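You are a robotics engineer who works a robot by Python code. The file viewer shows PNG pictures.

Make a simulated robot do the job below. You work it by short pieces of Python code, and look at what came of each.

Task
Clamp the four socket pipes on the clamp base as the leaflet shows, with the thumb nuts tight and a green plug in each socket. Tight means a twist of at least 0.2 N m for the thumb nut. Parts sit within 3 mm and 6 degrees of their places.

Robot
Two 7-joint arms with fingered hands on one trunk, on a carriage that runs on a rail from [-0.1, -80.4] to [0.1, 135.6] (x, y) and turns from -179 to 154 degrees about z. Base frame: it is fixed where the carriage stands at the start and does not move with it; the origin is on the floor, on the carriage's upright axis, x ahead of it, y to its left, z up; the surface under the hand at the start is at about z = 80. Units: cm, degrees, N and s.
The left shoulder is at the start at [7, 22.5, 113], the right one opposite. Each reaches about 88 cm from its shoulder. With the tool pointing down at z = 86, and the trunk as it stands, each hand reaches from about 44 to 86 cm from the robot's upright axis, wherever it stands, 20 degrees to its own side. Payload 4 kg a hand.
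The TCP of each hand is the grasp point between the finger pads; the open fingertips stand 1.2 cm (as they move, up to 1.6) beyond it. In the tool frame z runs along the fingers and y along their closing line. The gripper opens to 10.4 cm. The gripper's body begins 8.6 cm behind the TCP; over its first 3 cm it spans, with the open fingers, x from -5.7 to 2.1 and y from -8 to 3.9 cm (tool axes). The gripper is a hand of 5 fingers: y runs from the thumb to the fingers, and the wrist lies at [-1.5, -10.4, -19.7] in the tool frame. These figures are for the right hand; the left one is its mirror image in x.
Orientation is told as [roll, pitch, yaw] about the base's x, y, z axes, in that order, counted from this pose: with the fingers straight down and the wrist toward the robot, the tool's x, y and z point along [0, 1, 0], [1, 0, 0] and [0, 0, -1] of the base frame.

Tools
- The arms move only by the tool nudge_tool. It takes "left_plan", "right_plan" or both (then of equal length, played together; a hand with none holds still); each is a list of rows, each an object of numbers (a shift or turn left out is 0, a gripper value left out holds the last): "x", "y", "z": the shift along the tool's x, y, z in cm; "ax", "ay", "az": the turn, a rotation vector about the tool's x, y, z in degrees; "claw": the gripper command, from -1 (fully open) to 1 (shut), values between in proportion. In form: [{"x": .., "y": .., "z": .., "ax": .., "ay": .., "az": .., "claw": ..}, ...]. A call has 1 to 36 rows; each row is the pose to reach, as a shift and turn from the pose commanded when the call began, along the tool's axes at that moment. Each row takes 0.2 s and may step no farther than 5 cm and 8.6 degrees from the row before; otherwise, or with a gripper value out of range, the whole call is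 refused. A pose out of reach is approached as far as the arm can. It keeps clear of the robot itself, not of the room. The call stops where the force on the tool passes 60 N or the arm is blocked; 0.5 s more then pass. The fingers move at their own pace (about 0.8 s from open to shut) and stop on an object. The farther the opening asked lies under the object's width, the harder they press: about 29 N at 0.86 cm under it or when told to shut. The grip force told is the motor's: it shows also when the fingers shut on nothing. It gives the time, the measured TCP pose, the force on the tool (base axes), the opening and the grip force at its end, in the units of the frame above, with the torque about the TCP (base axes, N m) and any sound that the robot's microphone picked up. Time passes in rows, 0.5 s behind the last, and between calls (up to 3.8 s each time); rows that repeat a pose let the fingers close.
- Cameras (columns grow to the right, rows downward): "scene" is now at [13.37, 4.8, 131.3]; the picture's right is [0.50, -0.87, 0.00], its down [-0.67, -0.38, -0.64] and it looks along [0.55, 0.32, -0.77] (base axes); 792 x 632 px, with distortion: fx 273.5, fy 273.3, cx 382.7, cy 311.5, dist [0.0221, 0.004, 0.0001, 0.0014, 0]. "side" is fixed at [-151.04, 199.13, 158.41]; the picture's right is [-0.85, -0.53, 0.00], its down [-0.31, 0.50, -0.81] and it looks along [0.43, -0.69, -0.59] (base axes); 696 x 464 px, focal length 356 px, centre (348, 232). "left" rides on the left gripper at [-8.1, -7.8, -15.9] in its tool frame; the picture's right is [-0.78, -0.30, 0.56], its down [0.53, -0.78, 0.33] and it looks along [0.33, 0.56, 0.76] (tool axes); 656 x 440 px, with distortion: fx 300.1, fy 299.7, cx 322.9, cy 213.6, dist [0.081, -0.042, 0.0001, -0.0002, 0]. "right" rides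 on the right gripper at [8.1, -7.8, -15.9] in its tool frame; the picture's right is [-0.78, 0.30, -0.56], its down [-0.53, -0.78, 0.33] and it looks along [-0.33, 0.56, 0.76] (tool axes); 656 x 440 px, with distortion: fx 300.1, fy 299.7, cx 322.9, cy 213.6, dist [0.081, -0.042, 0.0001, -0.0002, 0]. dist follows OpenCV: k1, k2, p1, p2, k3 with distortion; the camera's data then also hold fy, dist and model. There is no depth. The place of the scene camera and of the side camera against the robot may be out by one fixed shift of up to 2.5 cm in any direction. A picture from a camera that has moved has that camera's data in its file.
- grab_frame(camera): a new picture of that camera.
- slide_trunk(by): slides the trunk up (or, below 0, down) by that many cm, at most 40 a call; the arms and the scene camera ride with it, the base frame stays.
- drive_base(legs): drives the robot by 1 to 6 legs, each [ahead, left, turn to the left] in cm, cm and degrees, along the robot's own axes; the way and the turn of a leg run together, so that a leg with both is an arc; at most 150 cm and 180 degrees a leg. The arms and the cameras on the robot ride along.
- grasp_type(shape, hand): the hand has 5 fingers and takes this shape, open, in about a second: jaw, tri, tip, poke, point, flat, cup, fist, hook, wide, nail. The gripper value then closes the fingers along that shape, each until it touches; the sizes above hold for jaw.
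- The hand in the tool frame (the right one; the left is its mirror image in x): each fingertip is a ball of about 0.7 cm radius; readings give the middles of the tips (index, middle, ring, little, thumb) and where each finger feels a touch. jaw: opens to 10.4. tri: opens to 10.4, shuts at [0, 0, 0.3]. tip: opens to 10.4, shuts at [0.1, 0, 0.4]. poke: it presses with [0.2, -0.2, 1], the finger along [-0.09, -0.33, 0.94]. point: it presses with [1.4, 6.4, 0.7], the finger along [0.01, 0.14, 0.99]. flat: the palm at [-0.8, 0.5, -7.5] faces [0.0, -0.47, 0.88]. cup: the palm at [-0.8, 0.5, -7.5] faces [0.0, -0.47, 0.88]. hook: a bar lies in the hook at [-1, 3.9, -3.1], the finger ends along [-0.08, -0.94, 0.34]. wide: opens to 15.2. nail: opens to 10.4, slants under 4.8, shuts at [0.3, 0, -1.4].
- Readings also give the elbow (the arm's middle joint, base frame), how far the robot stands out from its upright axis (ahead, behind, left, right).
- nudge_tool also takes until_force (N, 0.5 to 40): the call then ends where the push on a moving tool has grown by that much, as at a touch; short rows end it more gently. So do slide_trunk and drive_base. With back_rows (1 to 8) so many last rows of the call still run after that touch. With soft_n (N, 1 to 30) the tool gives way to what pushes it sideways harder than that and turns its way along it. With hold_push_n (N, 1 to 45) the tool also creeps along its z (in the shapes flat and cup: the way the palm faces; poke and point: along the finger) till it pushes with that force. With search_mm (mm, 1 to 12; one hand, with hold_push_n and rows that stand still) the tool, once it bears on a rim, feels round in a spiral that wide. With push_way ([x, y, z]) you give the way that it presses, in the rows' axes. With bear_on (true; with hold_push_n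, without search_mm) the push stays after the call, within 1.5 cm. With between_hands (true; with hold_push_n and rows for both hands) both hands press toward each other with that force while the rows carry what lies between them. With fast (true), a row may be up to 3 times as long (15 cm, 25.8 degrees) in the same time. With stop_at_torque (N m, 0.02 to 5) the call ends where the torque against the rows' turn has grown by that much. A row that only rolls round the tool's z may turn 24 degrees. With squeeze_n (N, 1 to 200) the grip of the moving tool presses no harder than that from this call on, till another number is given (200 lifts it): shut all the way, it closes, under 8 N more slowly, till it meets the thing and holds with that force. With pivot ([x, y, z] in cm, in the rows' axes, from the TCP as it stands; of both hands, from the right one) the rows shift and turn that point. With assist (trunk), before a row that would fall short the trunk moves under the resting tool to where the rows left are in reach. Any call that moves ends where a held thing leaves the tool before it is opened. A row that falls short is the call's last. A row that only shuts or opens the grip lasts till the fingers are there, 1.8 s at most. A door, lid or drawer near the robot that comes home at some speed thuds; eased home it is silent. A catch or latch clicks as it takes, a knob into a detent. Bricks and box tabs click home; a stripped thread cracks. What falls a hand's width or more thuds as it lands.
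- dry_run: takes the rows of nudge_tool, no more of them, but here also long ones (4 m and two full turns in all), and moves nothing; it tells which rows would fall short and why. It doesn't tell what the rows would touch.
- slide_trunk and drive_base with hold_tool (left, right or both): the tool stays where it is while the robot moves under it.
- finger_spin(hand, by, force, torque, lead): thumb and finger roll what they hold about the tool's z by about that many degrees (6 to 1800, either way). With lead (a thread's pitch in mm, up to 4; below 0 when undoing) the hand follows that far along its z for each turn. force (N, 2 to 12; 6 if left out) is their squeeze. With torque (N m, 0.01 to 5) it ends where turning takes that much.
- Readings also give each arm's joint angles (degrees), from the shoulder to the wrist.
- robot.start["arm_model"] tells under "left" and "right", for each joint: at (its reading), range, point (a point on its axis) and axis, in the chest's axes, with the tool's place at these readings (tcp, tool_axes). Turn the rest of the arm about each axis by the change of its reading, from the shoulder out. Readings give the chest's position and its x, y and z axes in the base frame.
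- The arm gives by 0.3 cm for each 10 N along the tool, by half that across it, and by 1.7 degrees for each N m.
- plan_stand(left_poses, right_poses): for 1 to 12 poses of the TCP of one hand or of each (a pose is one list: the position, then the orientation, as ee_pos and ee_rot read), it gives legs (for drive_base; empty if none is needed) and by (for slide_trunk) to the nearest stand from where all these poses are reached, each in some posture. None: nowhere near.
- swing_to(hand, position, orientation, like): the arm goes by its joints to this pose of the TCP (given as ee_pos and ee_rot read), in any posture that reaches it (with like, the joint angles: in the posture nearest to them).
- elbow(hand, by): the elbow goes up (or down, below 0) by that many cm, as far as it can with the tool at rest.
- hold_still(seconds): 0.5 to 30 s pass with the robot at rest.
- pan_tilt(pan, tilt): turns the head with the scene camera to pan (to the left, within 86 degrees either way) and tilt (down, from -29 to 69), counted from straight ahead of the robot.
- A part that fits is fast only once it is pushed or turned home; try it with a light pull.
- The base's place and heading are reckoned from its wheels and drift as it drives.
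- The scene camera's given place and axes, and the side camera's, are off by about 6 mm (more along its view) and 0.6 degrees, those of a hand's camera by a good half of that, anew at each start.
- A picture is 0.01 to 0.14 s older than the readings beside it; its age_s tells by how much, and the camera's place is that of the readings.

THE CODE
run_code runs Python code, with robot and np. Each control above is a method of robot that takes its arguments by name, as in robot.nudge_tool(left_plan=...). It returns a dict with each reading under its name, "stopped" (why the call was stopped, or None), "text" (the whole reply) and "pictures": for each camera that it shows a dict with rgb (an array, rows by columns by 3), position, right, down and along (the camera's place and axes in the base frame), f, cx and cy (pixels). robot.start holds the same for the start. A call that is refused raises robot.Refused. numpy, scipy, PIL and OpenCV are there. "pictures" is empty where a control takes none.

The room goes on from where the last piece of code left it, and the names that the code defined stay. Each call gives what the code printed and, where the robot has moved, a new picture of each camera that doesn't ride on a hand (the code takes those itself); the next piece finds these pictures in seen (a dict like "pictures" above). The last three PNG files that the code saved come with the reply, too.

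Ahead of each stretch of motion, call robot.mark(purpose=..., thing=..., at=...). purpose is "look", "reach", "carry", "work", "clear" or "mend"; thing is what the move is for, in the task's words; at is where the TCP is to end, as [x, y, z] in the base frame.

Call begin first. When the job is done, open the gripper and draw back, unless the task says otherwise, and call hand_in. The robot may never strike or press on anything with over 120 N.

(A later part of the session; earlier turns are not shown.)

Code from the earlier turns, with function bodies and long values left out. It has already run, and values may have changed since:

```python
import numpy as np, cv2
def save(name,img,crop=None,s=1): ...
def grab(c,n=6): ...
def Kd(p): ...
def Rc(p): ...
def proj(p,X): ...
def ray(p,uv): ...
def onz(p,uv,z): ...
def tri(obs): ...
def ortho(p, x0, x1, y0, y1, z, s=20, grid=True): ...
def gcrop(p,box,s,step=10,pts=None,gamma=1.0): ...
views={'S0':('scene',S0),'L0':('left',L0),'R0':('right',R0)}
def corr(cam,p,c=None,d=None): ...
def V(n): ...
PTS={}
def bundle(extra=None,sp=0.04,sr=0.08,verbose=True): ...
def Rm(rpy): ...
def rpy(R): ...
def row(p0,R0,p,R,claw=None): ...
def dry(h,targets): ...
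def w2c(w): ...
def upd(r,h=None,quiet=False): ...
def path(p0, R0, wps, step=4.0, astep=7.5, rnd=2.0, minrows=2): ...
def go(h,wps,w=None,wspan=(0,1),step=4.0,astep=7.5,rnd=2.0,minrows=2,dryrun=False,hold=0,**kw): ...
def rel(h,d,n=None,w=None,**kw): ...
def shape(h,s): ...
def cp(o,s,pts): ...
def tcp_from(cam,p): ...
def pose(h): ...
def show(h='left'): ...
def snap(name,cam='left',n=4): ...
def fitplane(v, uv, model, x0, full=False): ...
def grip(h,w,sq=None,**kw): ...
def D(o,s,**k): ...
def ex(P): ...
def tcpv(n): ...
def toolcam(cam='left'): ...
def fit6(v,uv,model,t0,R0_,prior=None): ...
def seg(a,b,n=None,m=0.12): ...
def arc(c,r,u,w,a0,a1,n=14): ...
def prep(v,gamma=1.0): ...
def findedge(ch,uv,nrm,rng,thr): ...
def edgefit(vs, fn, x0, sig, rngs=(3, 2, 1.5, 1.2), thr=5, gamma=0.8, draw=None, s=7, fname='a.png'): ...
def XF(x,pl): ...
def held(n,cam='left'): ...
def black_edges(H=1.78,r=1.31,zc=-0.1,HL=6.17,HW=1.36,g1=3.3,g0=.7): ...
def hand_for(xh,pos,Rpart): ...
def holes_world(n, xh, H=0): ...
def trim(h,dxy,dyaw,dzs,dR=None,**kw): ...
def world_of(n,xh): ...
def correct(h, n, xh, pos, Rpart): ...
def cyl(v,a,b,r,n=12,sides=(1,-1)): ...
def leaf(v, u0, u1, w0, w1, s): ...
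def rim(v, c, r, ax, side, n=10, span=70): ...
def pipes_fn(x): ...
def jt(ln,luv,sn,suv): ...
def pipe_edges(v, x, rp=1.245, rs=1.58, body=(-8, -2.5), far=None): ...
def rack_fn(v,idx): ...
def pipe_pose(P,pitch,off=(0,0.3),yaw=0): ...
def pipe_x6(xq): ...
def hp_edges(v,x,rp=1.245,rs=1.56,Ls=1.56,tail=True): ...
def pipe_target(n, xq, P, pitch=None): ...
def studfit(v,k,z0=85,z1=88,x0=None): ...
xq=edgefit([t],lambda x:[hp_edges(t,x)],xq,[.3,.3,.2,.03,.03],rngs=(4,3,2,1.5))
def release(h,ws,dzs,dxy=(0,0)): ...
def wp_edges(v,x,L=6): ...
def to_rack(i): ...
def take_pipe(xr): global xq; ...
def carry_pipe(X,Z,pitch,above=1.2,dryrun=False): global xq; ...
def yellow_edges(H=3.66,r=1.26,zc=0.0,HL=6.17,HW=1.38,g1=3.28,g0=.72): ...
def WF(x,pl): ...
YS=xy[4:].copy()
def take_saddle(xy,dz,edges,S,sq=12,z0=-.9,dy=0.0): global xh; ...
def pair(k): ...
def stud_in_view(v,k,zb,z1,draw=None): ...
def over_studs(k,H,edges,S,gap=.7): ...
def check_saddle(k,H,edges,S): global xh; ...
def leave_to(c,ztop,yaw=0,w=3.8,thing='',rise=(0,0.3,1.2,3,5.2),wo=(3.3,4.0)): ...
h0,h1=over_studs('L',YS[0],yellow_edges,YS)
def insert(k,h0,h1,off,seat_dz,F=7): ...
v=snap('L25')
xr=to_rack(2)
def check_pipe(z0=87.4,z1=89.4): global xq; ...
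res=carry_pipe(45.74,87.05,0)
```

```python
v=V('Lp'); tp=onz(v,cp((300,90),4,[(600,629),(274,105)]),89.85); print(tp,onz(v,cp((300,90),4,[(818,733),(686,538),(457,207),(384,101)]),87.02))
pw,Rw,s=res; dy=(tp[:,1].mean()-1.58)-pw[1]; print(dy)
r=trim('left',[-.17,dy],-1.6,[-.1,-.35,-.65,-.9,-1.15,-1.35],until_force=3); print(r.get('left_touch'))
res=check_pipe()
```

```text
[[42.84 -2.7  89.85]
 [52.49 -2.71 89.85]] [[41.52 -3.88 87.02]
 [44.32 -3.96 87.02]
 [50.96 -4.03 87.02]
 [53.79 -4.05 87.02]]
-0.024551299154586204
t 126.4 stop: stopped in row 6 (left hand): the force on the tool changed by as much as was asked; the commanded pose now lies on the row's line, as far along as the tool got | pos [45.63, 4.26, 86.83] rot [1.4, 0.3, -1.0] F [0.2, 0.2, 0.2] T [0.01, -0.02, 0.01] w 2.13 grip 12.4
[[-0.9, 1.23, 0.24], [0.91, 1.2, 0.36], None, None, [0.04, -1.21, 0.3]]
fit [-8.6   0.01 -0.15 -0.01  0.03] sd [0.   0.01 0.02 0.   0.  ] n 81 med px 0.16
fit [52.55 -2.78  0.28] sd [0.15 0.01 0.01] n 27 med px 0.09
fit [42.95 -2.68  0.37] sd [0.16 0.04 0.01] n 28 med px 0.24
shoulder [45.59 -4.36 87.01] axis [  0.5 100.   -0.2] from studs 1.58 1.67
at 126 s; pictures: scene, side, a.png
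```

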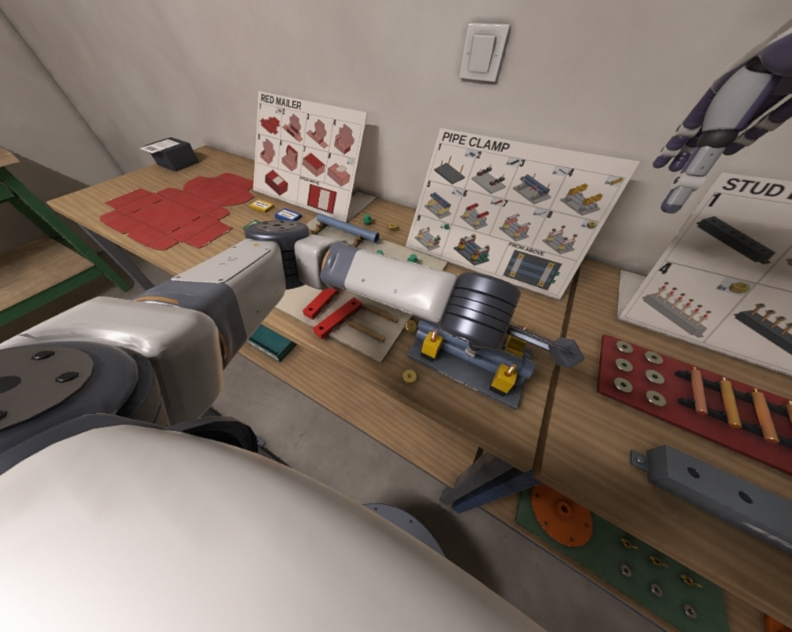

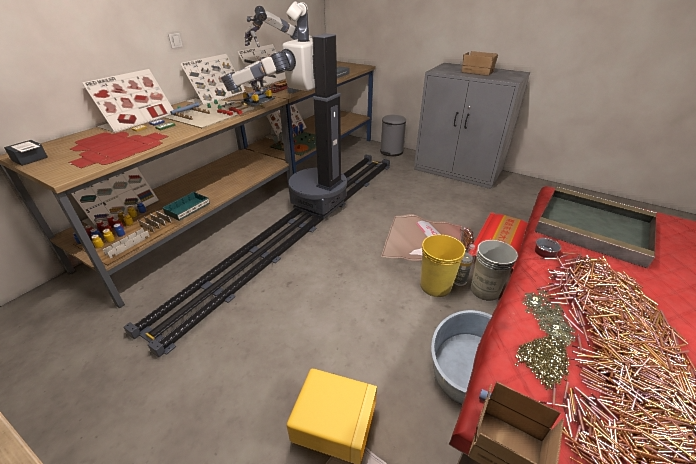

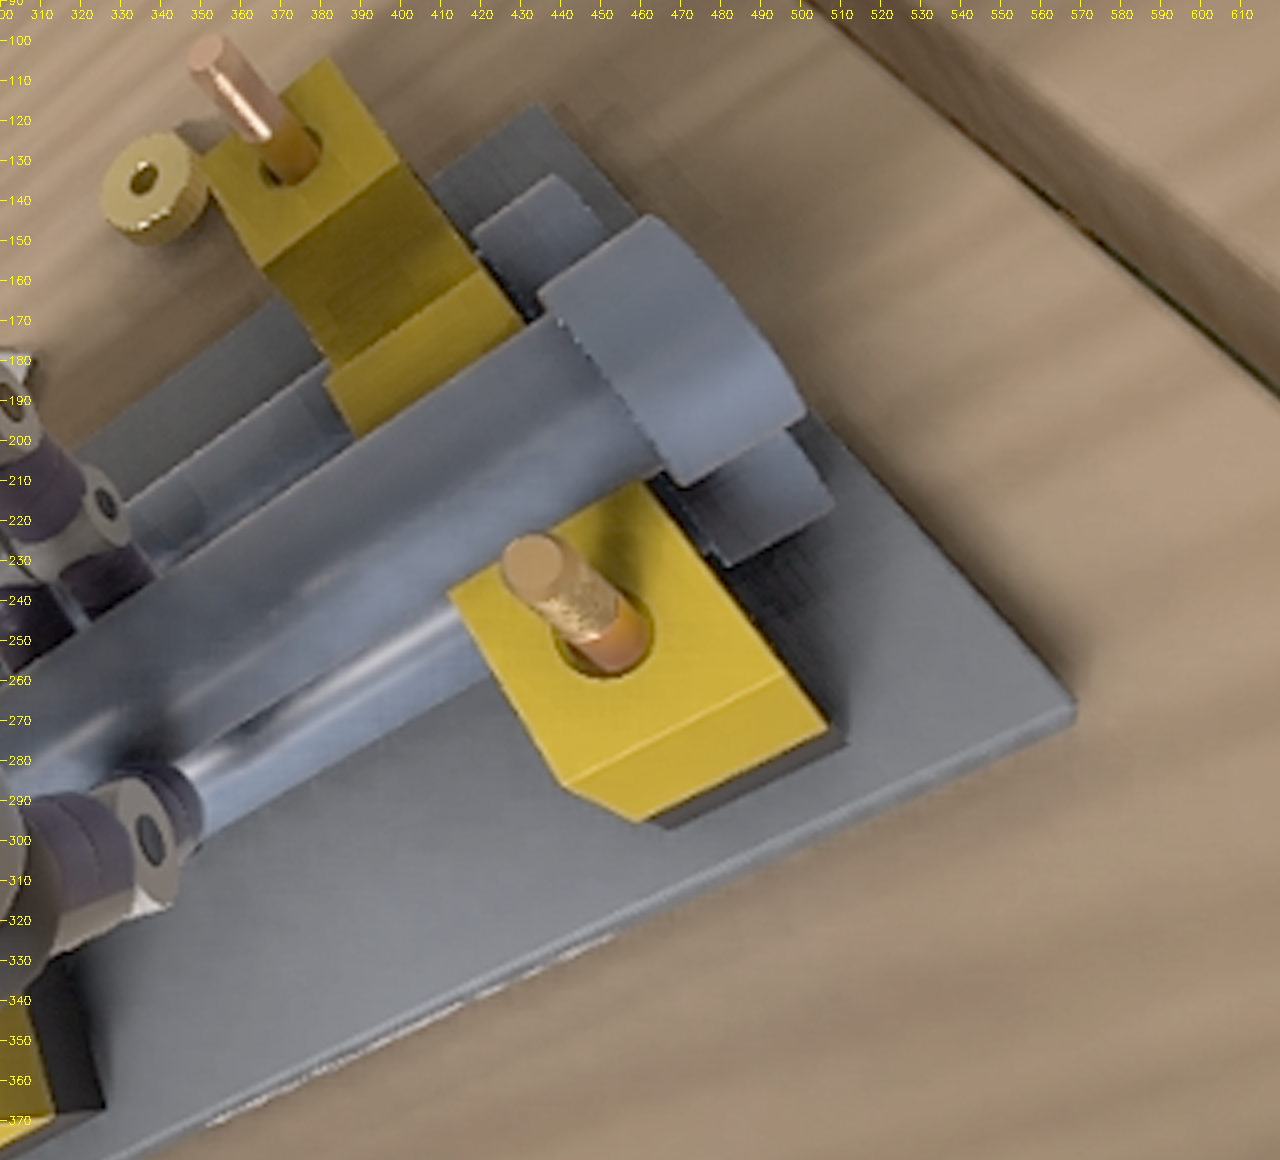

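```python
robot.mark(purpose='clear',thing='socket pipe',at=[45.6,4.3,92])
r=release('left',[3.0,3.4],[0,0,0.4,1.5,3.5,5.5])
v=snap('L28')
edgefit([v],lambda x:[wp_edges(v,x)],[45.65,-4.35,87.03],[.2,.3,.1],rngs=(4,3,2)); studfit(v,'NR',87.4,89.4)
xr=to_rack(3); views['L29']=views['Lr3']
ok=take_pipe(xr); views['L30']=views['Lg']
save('b.png',gcrop(V('L29'),(200,0,656,260),3.3,gamma=0.8))
```

```text
t 128.9 stop: None | pos [45.83, 4.58, 92.32] rot [1.4, 0.3, -1.1] F [0.0, -0.2, 0.2] T [-0.01, 0.0, 0.03] w 3.51 grip 0.1
fit [45.74 -4.4  87.09] sd [0.02 0.01 0.06] n 66 med px 0.15
fit [42.96 -2.72  0.38] sd [0.19 0.03 0.02] n 28 med px 0.11
t 132.6 stop: None | pos [69.74, 49.94, 87.2] rot [0.1, -17.3, -0.3] F [-0.2, -0.3, -0.6] T [0.01, 0.02, 0.02] w 3.41 grip 0.0
settled [69.77 49.97 87.32] [  0.14 -17.14  -0.29]
fit [69.7  41.69 83.31] sd [0.03 0.01 0.04] n 66 med px 0.21
t 134.8 stop: None | pos [69.47, 50.34, 83.26] rot [0.1, -17.2, -0.2] F [0.9, 0.4, -0.6] T [-0.01, 0.0, -0.02] w 3.41 grip 0.1
None
t 135.9 stop: None | pos [69.48, 50.36, 83.24] rot [0.2, -17.2, -0.2] F [-0.6, -0.2, 0.1] T [0.03, 0.01, -0.01] w 2.24 grip 12.1
[[-0.78, 1.79, 0.38], [0.91, 1.77, 0.37], [2.46, -0.64, -5.76], [3.66, -0.79, -6.4], [-0.01, -1.73, 0.27]] [[-0.91, 1.3, 0.32], [0.87, 1.28, 0.33], None, None, [0.05, -1.06, 0.32]]
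fit [-8.68 -0.07  0.21 -0.01  0.  ] sd [0.01 0.02 0.05 0.   0.01] n 46 med px 0.30
at 136 s; pictures: scene, side, a.png, b.png
```

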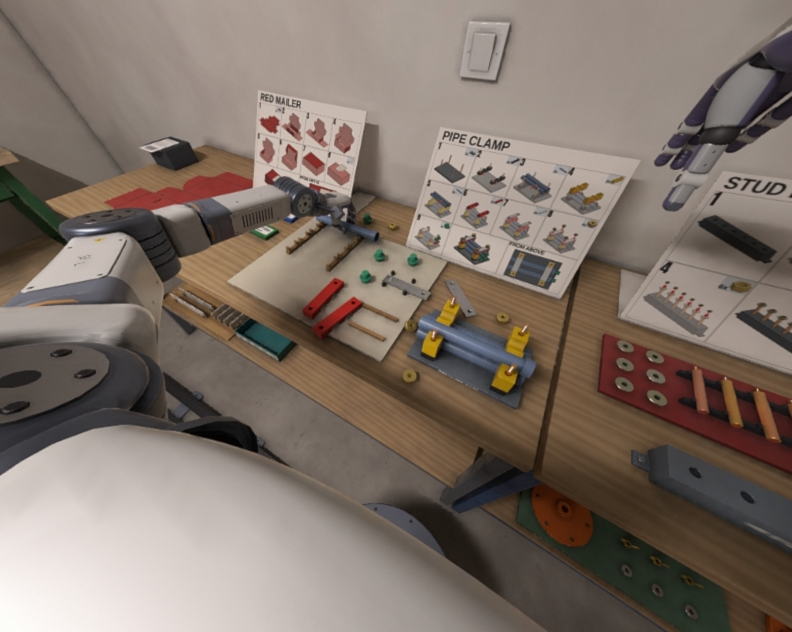

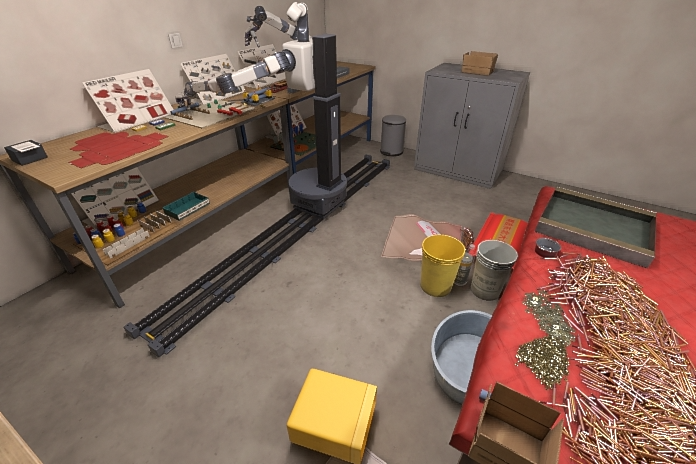

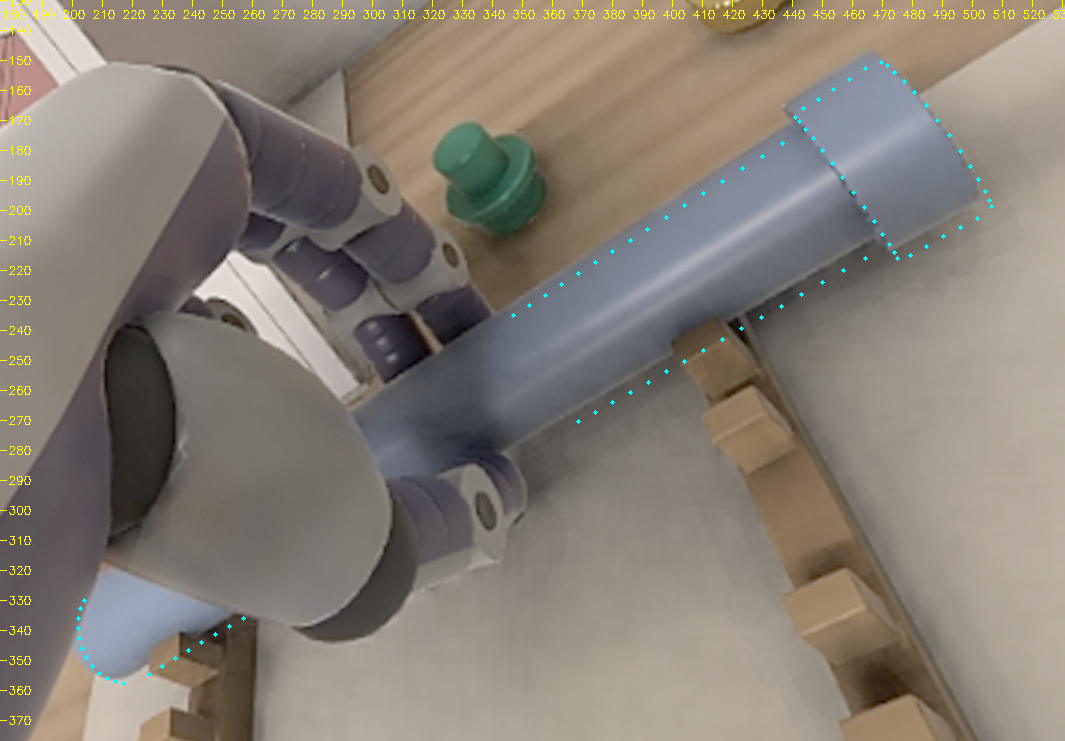

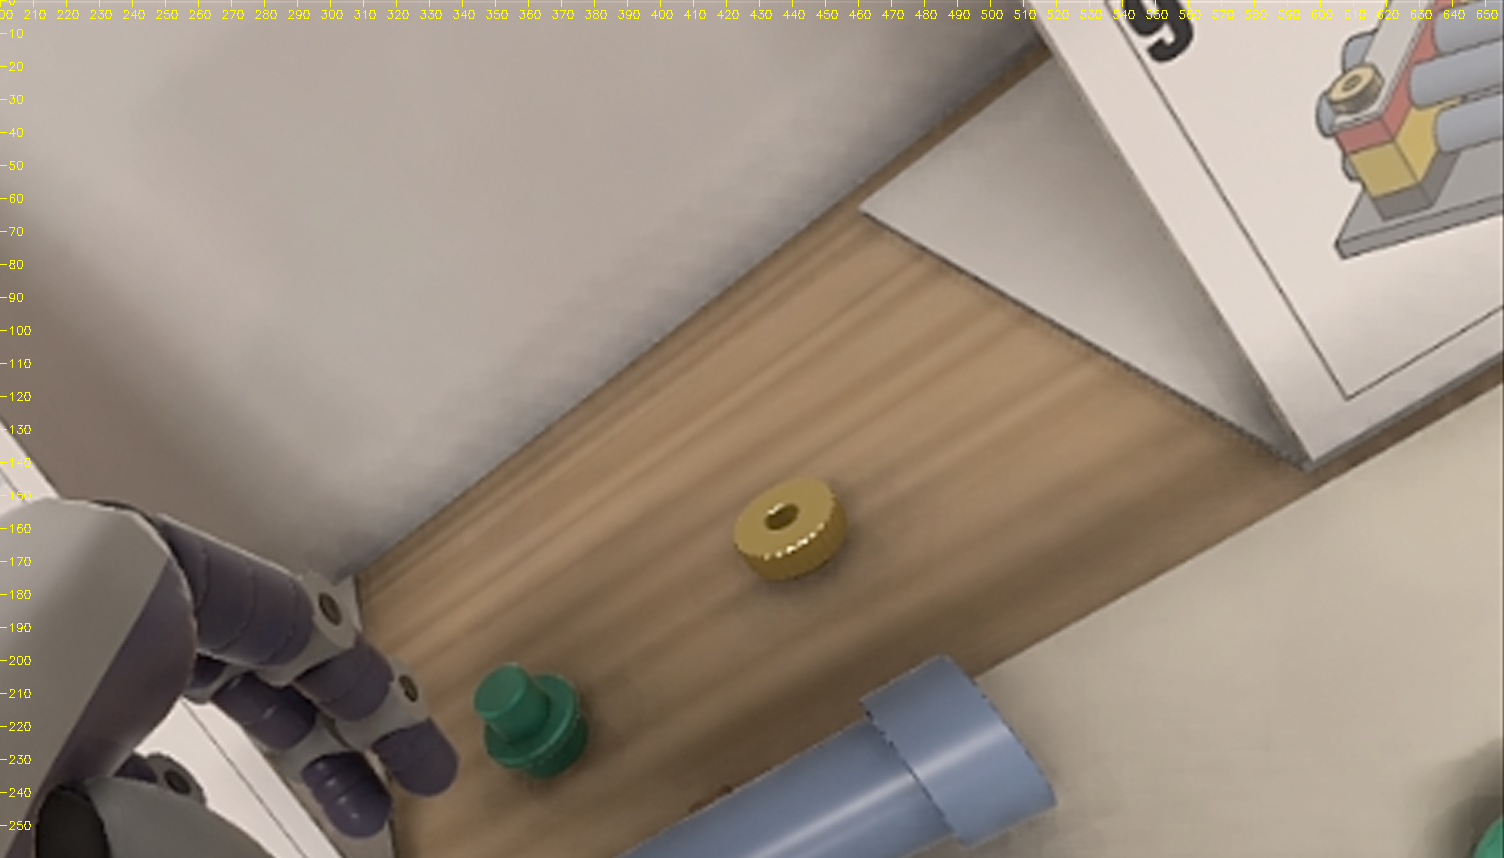

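```python
t=held('Lg')
xq=edgefit([t],lambda x:[hp_edges(t,x)],[-8.6,.12,.1,0,0],[.3,.3,.2,.02,.02],rngs=(6,4,3,2,1.5),draw=True,s=3,fname='b.png')
res=carry_pipe(49.72,87.05,13)
```

```text
fit [-8.65  0.06 -0.02 -0.01 -0.  ] sd [0.01 0.01 0.02 0.   0.  ] n 85 med px 0.14
[49.67  4.32 88.24] [-0.22 13.   -0.66]
t 140.0 stop: None | pos [50.11, 4.07, 92.58] rot [-0.3, 13.2, -0.6] F [-0.1, 0.3, -0.3] T [-0.01, 0.0, 0.0] w 2.19 grip 11.8
fit [-8.6   0.01 -0.1   0.04  0.02] sd [0.   0.01 0.02 0.   0.  ] n 78 med px 0.10
t 141.4 stop: None | pos [49.59, 4.38, 88.18] rot [1.2, 13.0, 2.0] F [0.1, -0.1, -0.2] T [0.03, -0.04, 0.02] w 2.11 grip 12.0
fit [-8.65  0.01 -0.06  0.    0.  ] sd [0.   0.01 0.02 0.   0.  ] n 88 med px 0.11
fit [52.58 -2.81  0.35] sd [0.16 0.03 0.01] n 25 med px 0.11
fit [42.87 -2.53  0.38] sd [0.16 0.1  0.02] n 19 med px 0.62
shoulder [49.76 -4.46 88.15] axis [ -2.8 100.    1.2] from studs 1.65 1.93
at 141 s; pictures: scene, side, b.png, a.png
```

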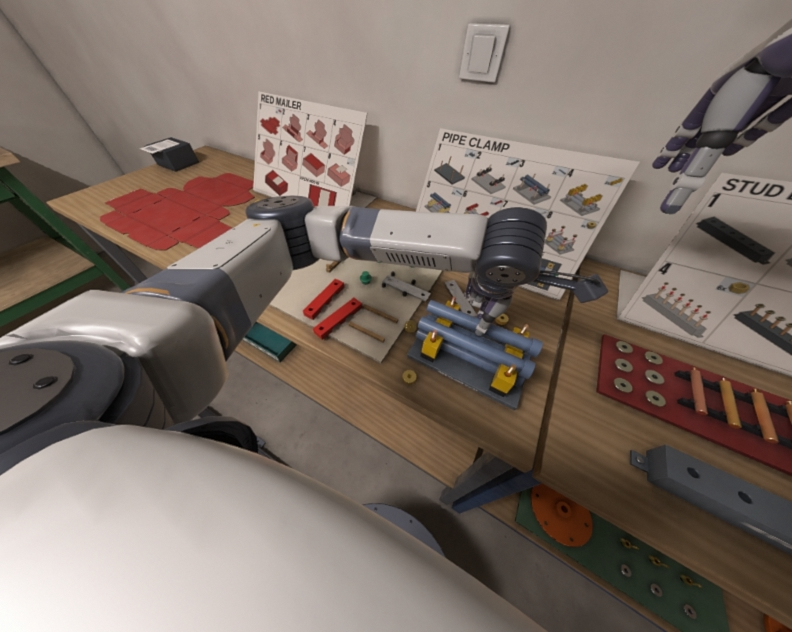

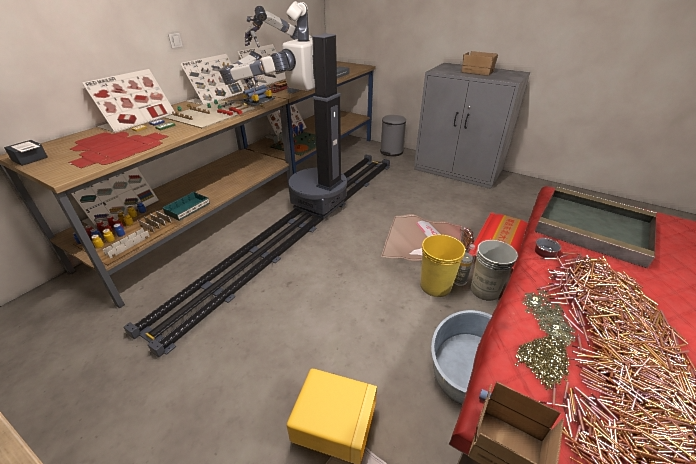

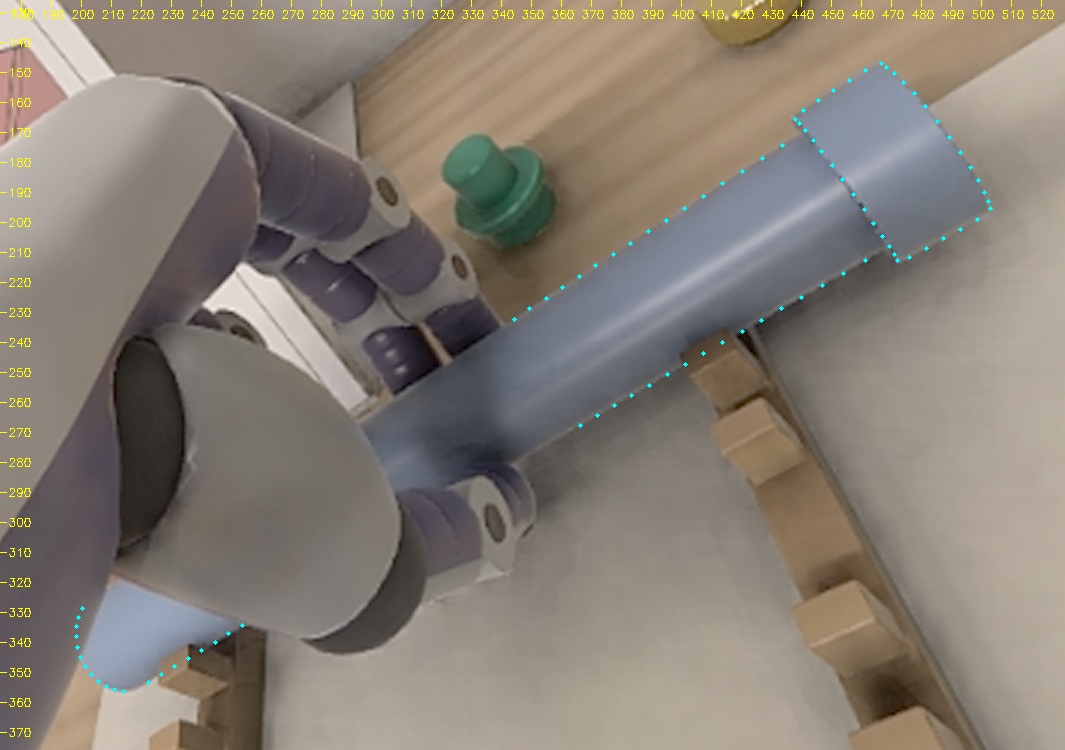

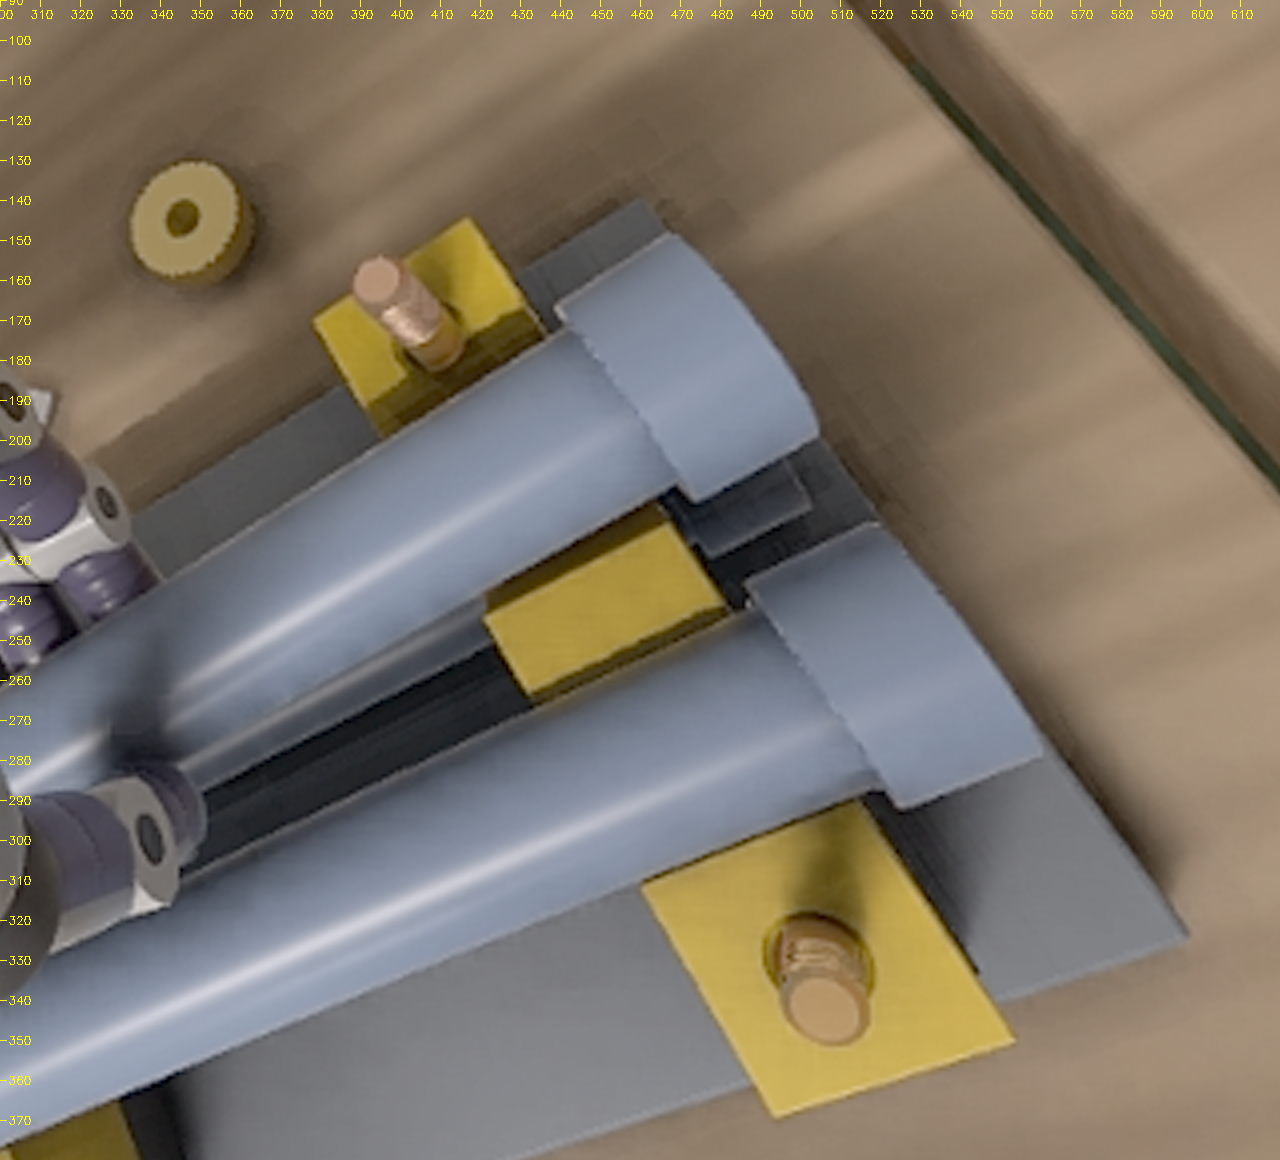

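```python
v=V('Lp'); tp=onz(v,cp((300,90),4,[(824,1008),(378,280)]),89.85); print(tp)
x3=edgefit([v],lambda x:[wp_edges(v,x)],[45.65,-4.4,87.03],[.2,.3,.1],rngs=(4,3,2))
pw,Rw,s=res; dy=(tp[:,1].mean()-1.58)-pw[1]; dx=x3[0]+4-(pw[0]+Rw[0,0]*8.6); print(dx,dy)
r=trim('left',[dx,dy],-1.5,[-.1,-.35,-.65,-.9,-1.15,-1.35],until_force=3); print(r.get('left_touch'))
res=check_pipe()
v=V('Lp');x3=edgefit([v],lambda x:[wp_edges(v,x)],[45.65,-4.4,87.03],[.2,.3,.1],rngs=(4,3,2))
```

```text
[[42.86 -2.77 89.85]
 [52.41 -2.81 89.85]]
fit [45.62 -4.46 87.02] sd [0.   0.01 0.04] n 66 med px 0.21
0.10095879104443384 0.09438089624410306
t 143.1 stop: None | pos [49.61, 4.53, 86.99] rot [1.3, 12.7, 0.7] F [-0.6, -0.6, 2.2] T [0.03, 0.01, 0.01] w 2.11 grip 12.0
[[-0.88, 1.24, 0.3], [0.91, 1.2, 0.38], None, None, [-0.01, -1.16, 0.24]]
fit [-8.65 -0.01 -0.11  0.01  0.03] sd [0.   0.01 0.02 0.   0.  ] n 79 med px 0.13
fit [52.57 -2.9   0.34] sd [0.16 0.02 0.01] n 26 med px 0.11
fit [42.98 -2.7   0.44] sd [0.19 0.09 0.03] n 22 med px 0.42
shoulder [49.65 -4.25 87.12] axis [  0.1 100.   -1. ] from studs 1.34 1.55
fit [45.69 -4.53 87.03] sd [0.   0.01 0.04] n 66 med px 0.19
at 143 s; pictures: scene, side, a.png
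```

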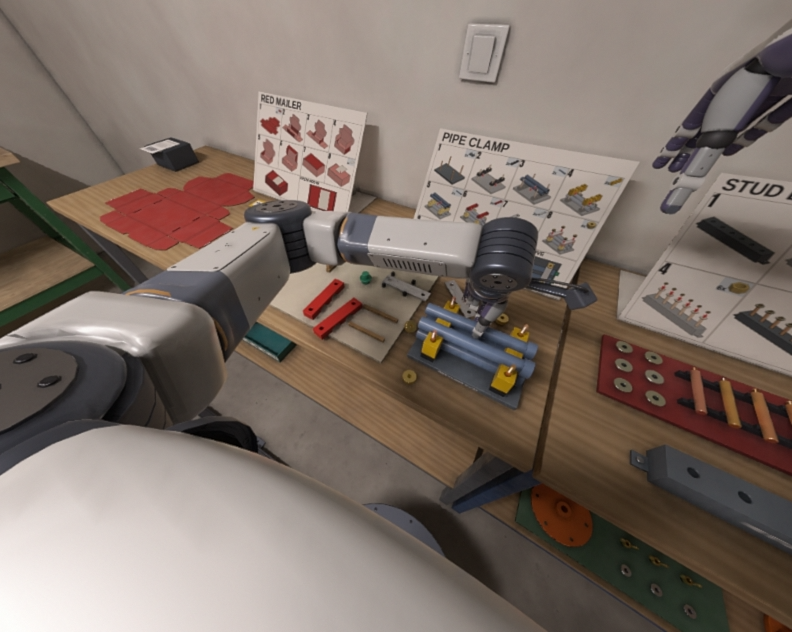

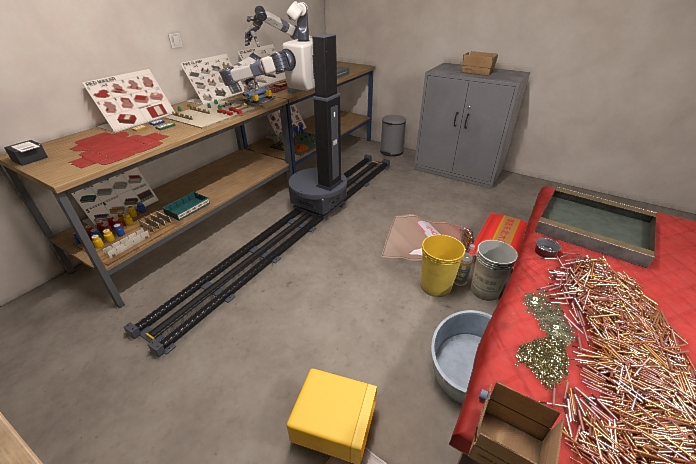

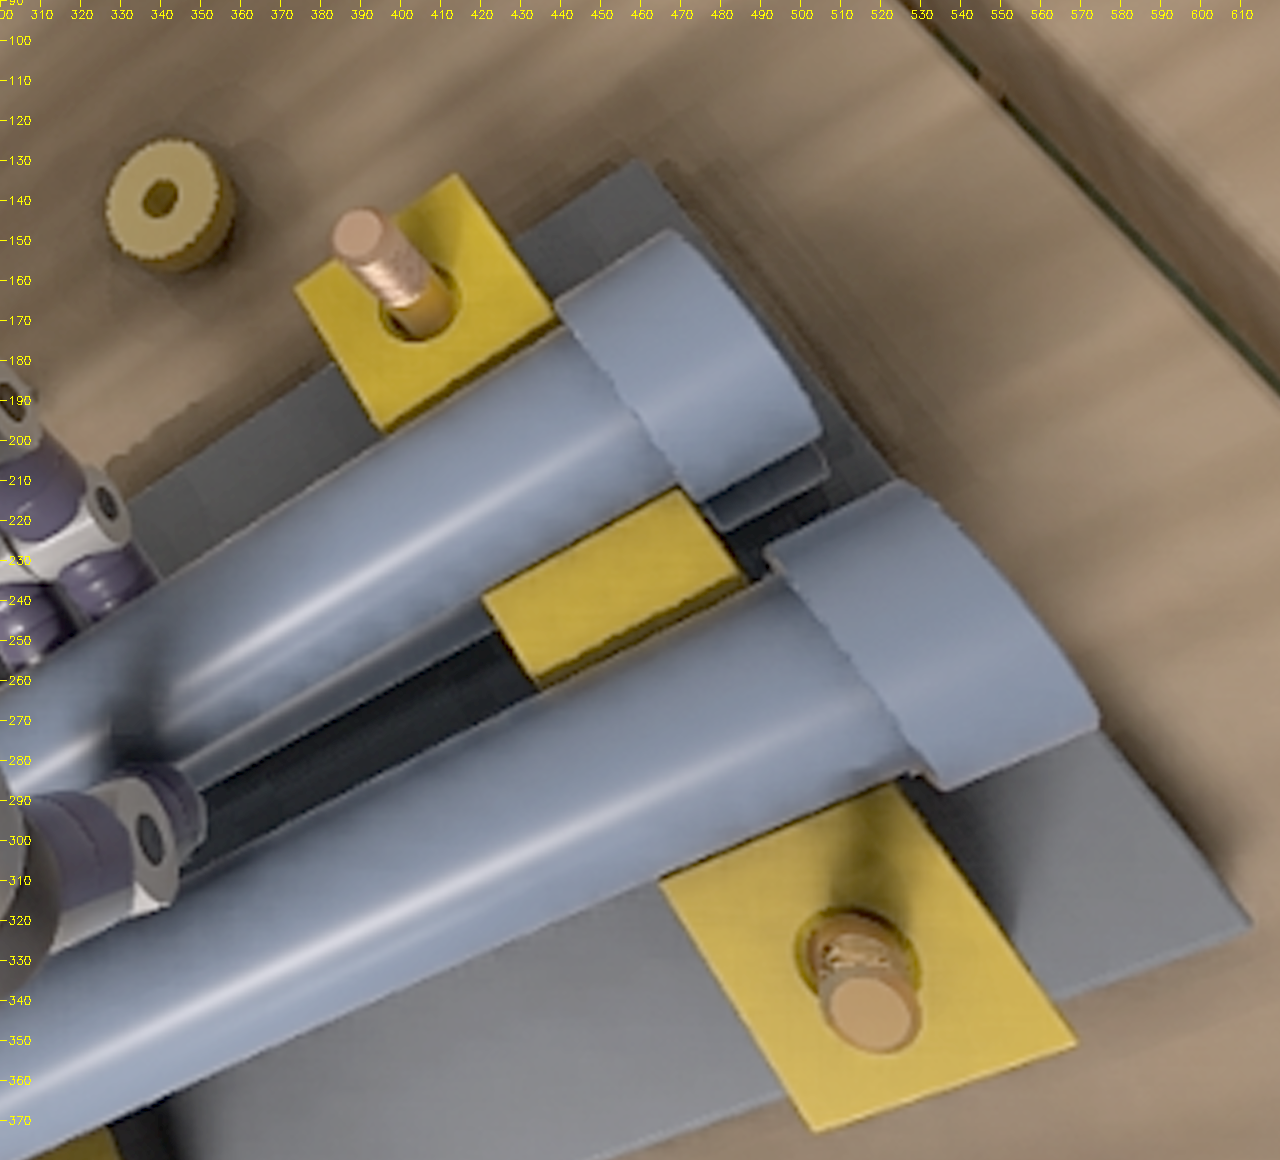

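```python
r=trim('left',[0,-.21],0,[.06,.06])
res=check_pipe()
v=V('Lp');x3=edgefit([v],lambda x:[wp_edges(v,x)],[45.65,-4.4,87.03],[.2,.3,.1],rngs=(4,3,2))
```

```text
t 143.6 stop: None | pos [49.76, 4.4, 86.93] rot [1.4, 12.8, 0.7] F [-0.5, 0.0, -0.5] T [0.01, 0.0, 0.01] w 2.11 grip 12.5
fit [-8.65 -0.02 -0.1   0.01  0.03] sd [0.   0.01 0.02 0.   0.  ] n 84 med px 0.15
fit [52.56 -2.72  0.34] sd [0.15 0.03 0.01] n 26 med px 0.08
fit [42.92 -2.79  0.41] sd [0.11 0.05 0.02] n 24 med px 0.22
shoulder [49.66 -4.25 87.31] axis [  0.3 100.   -0.8] from studs 1.54 1.47
fit [45.71 -4.35 87.12] sd [0.   0.01 0.04] n 66 med px 0.24
at 144 s; pictures: scene, side, a.png
```

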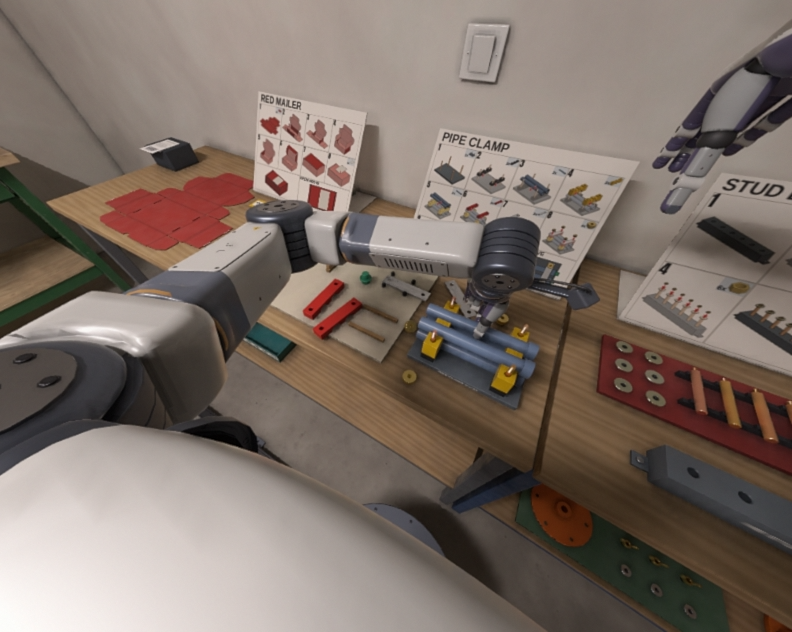

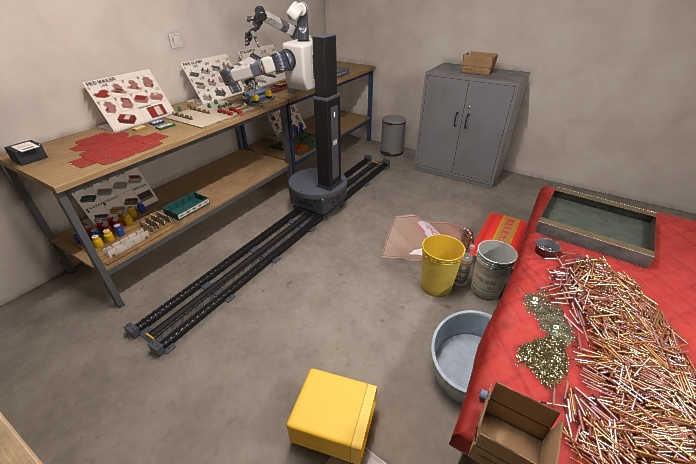

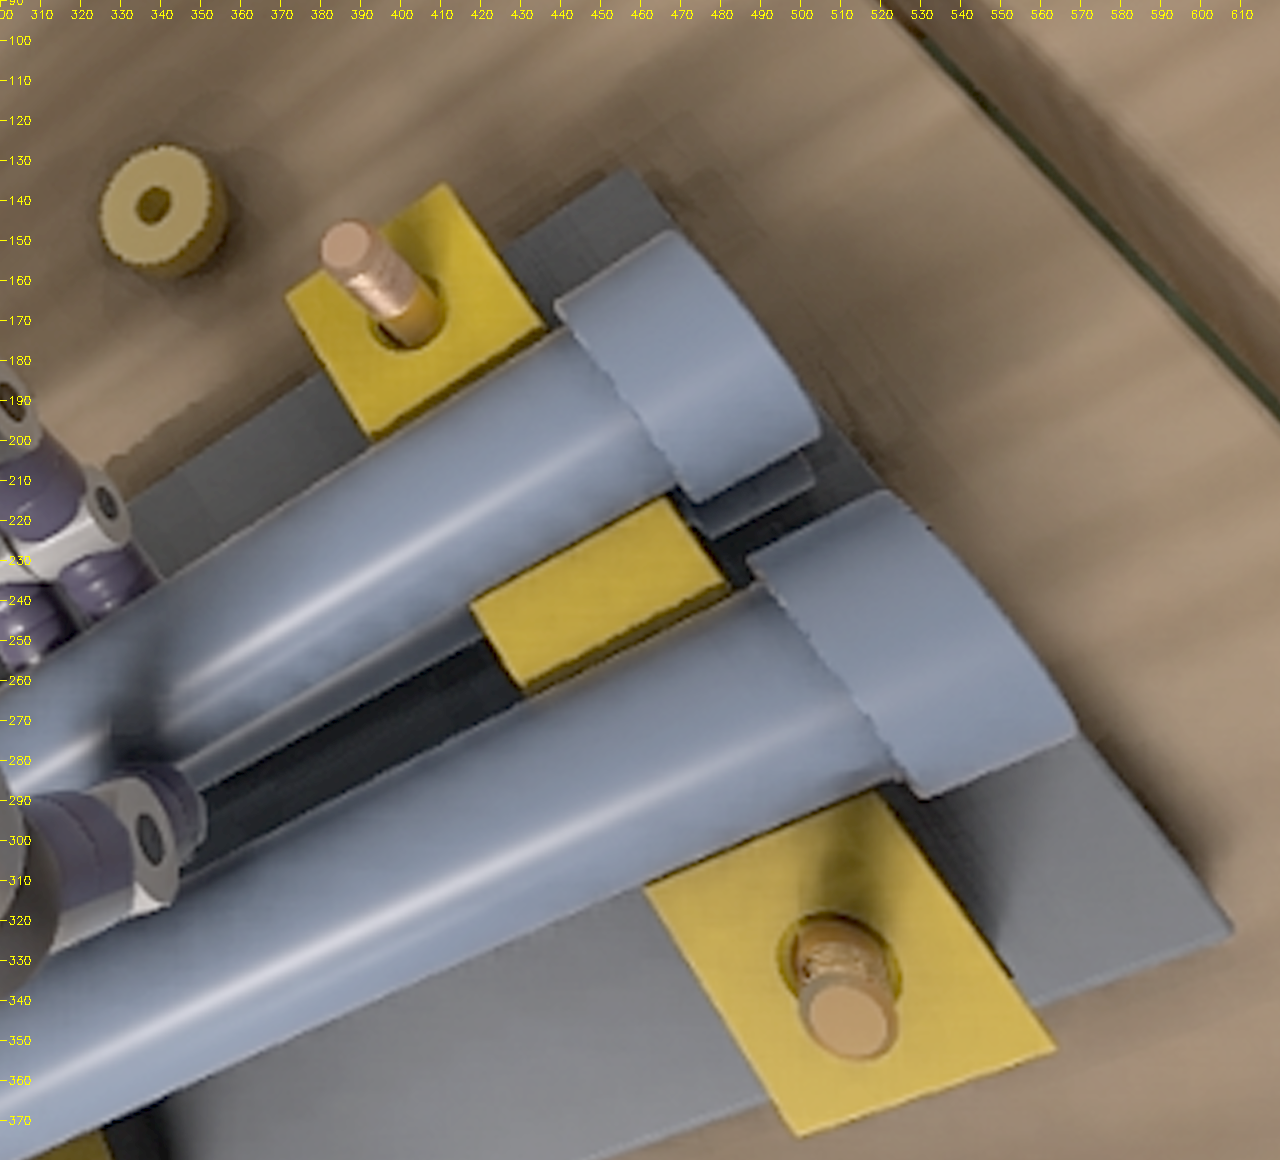

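```python
robot.mark(purpose='clear',thing='socket pipe',at=[49.9,4.4,92])
r=release('left',[2.6,2.9],[0,0,0.3,1.0,2.5,4.8],(0.2,0))
v=snap('L31')
edgefit([v],lambda x:[wp_edges(v,x)],[45.7,-4.35,87.05],[.2,.3,.1],rngs=(4,3,2)); edgefit([v],lambda x:[wp_edges(v,x)],[49.7,-4.3,87.05],[.2,.3,.1],rngs=(4,3,2))
c=(PTS['r2n']+PTS['r2f'])/2; d=PTS['r2f']-PTS['r2n']; yaw=np.degrees(np.arctan2(d[1],d[0])); print(c,yaw)
robot.mark(purpose='reach',thing='red saddle',at=[c[0],c[1],82.6])
p,R=pose('left')
r=go('left',[(p+[0,1,3],R),[c[0]+1,c[1]-5,93,0,0,-85+yaw],[c[0],c[1],88.5,0,0,-90+yaw],[c[0],c[1],85.4,0,0,-90+yaw]],w=3.9,rnd=2,hold=1)
v=snap('La'); show(); print(r['left_joint angles'])
def red_edges(H=1.78,r=1.26,zc=0.0,HL=6.17,HW=1.38,g1=3.28,g0=.72):
    return [seg((-HL,HW,0),(-1.8,HW,0),20),seg((-HL,-HW,0),(-1.2,-HW,0),20),seg((.6,HW,0),(2.2,HW,0),6),seg((-HL,-HW,H),(-g1,-HW,H),14),arc((-2,-HW,H-zc),r,(1,0,0),(0,0,-1),50,168,12),
      seg((-HL,-HW,H),(-HL,HW,H),12),seg((-HL,HW,0),(-HL,HW,H),4),seg((-HL,-HW,0),(-HL,-HW,H),5),seg((-HL,-HW,0),(-HL,HW,0))]
xy=edgefit([v],lambda x:[WF(x,red_edges(*x[4:]))],[c[0],c[1],82.85,yaw,1.78,1.26,0,6.17,1.38,3.28,.72],[.3,.3,.05,2,.05,.03,.05,.02,.02,.03,.03],rngs=(4,3,2,1.5),draw=True)
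```

```text
t 145.3 stop: None | pos [49.81, 4.31, 91.96] rot [1.4, 12.7, 0.7] F [0.7, -0.2, -0.3] T [-0.04, -0.01, 0.0] w 2.98 grip 0.1
fit [45.68 -4.35 87.32] sd [0.   0.01 0.06] n 62 med px 0.20
fit [49.58 -4.25 87.42] sd [0.01 0.01 0.06] n 61 med px 0.10
[41.06 32.83 82.89] -11.774099948935051
t 149.4 stop: None | pos [41.37, 32.95, 84.72] rot [-0.2, 0.0, -101.8] F [-0.5, -0.1, 0.0] T [0.04, -0.01, 0.01] w 3.94 grip 0.0
settled [41.38 33.   84.91] [  -0.12   -0.07 -101.81]
[53.6, 75.9, -62.8, 103.4, 116.9, -76.6, -82.3]
fit [ 41.11  32.97  82.85 -11.75   1.77   1.82   0.01   6.17   1.38   3.28
   0.72] sd [0.02 0.02 0.05 0.09 0.02 0.07 0.05 0.02 0.   0.03 0.03] n 90 med px 0.05
at 149 s; pictures: scene, side, a.png
```

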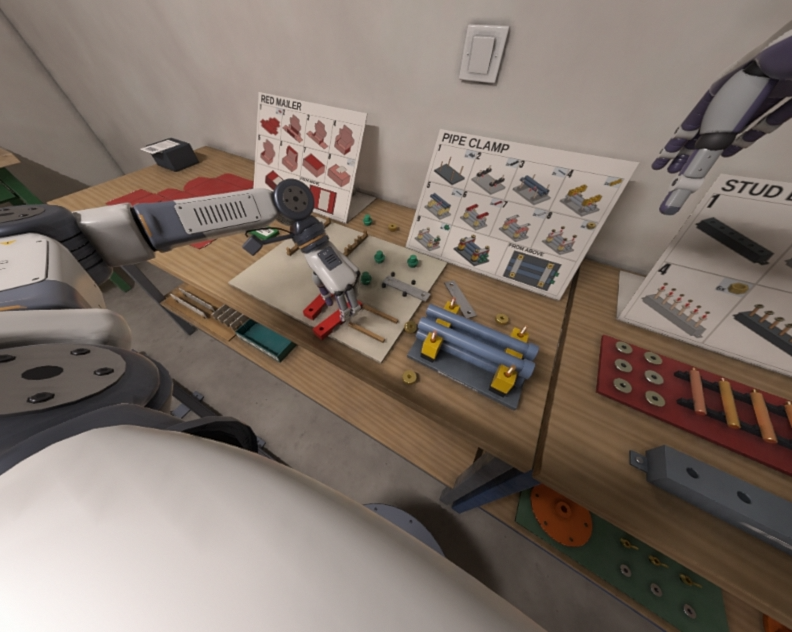

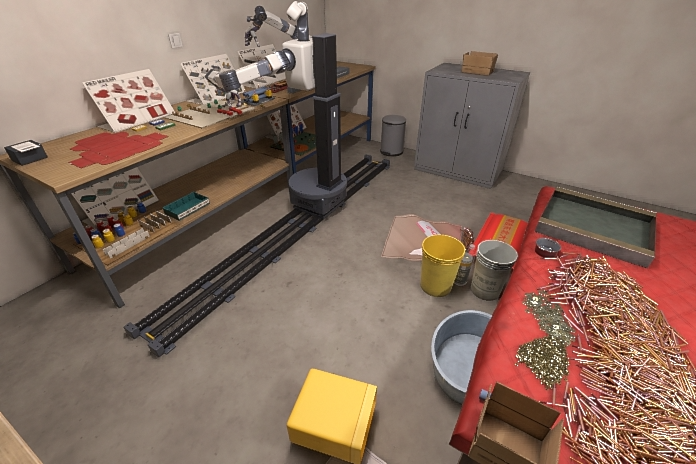

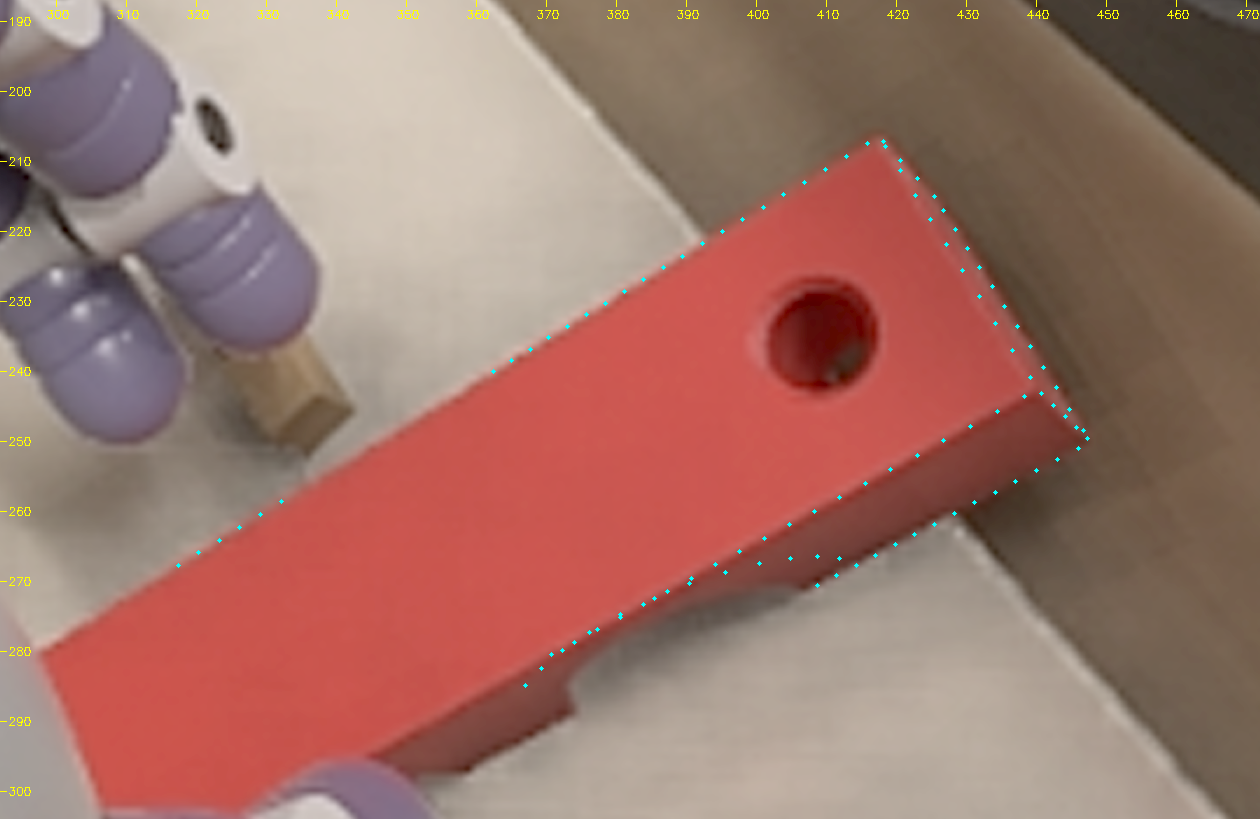

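```python
RS=np.array([1.77,1.26,0,6.17,1.38,3.28,.72])
def red_edges(H=1.78,r=1.26,zc=0.0,HL=6.17,HW=1.38,g1=3.28,g0=.72):
    return [seg((-HL,HW,0),(-1.8,HW,0),20),seg((-HL,-HW,0),(-3.2,-HW,0),12),seg((2.0,HW,0),(3.0,HW,0),5),seg((-HL,-HW,H),(-g1,-HW,H),14),arc((-2,-HW,H-zc),r,(1,0,0),(0,0,-1),125,170,6),arc((-2,-HW,H-zc),r,(1,0,0),(0,0,-1),12,45,5),
      seg((-HL,-HW,H),(-HL,HW,H),12),seg((-HL,HW,0),(-HL,HW,H),4),seg((-HL,-HW,0),(-HL,-HW,H),5),seg((-HL,-HW,0),(-HL,HW,0))]
xy=edgefit([v],lambda x:[WF(x,red_edges(*RS))],xy[:4],[.3,.3,.05,2],rngs=(3,2,1.5))
ok=take_saddle(xy,-.25,red_edges,RS)
```

```text
fit [ 41.11  32.97  82.84 -11.76] sd [0.01 0.02 0.03 0.09] n 84 med px 0.07
t 150.8 stop: None | pos [40.98, 32.75, 82.87] rot [-0.1, -0.1, -101.8] F [0.3, -0.8, 2.3] T [-0.09, -0.01, 0.01] w 3.93 grip 0.0
[None, [1.12, 2.54, 1.13], None, None, None]
short [40.93 32.66 83.05]
at 151 s; pictures: scene, side
```

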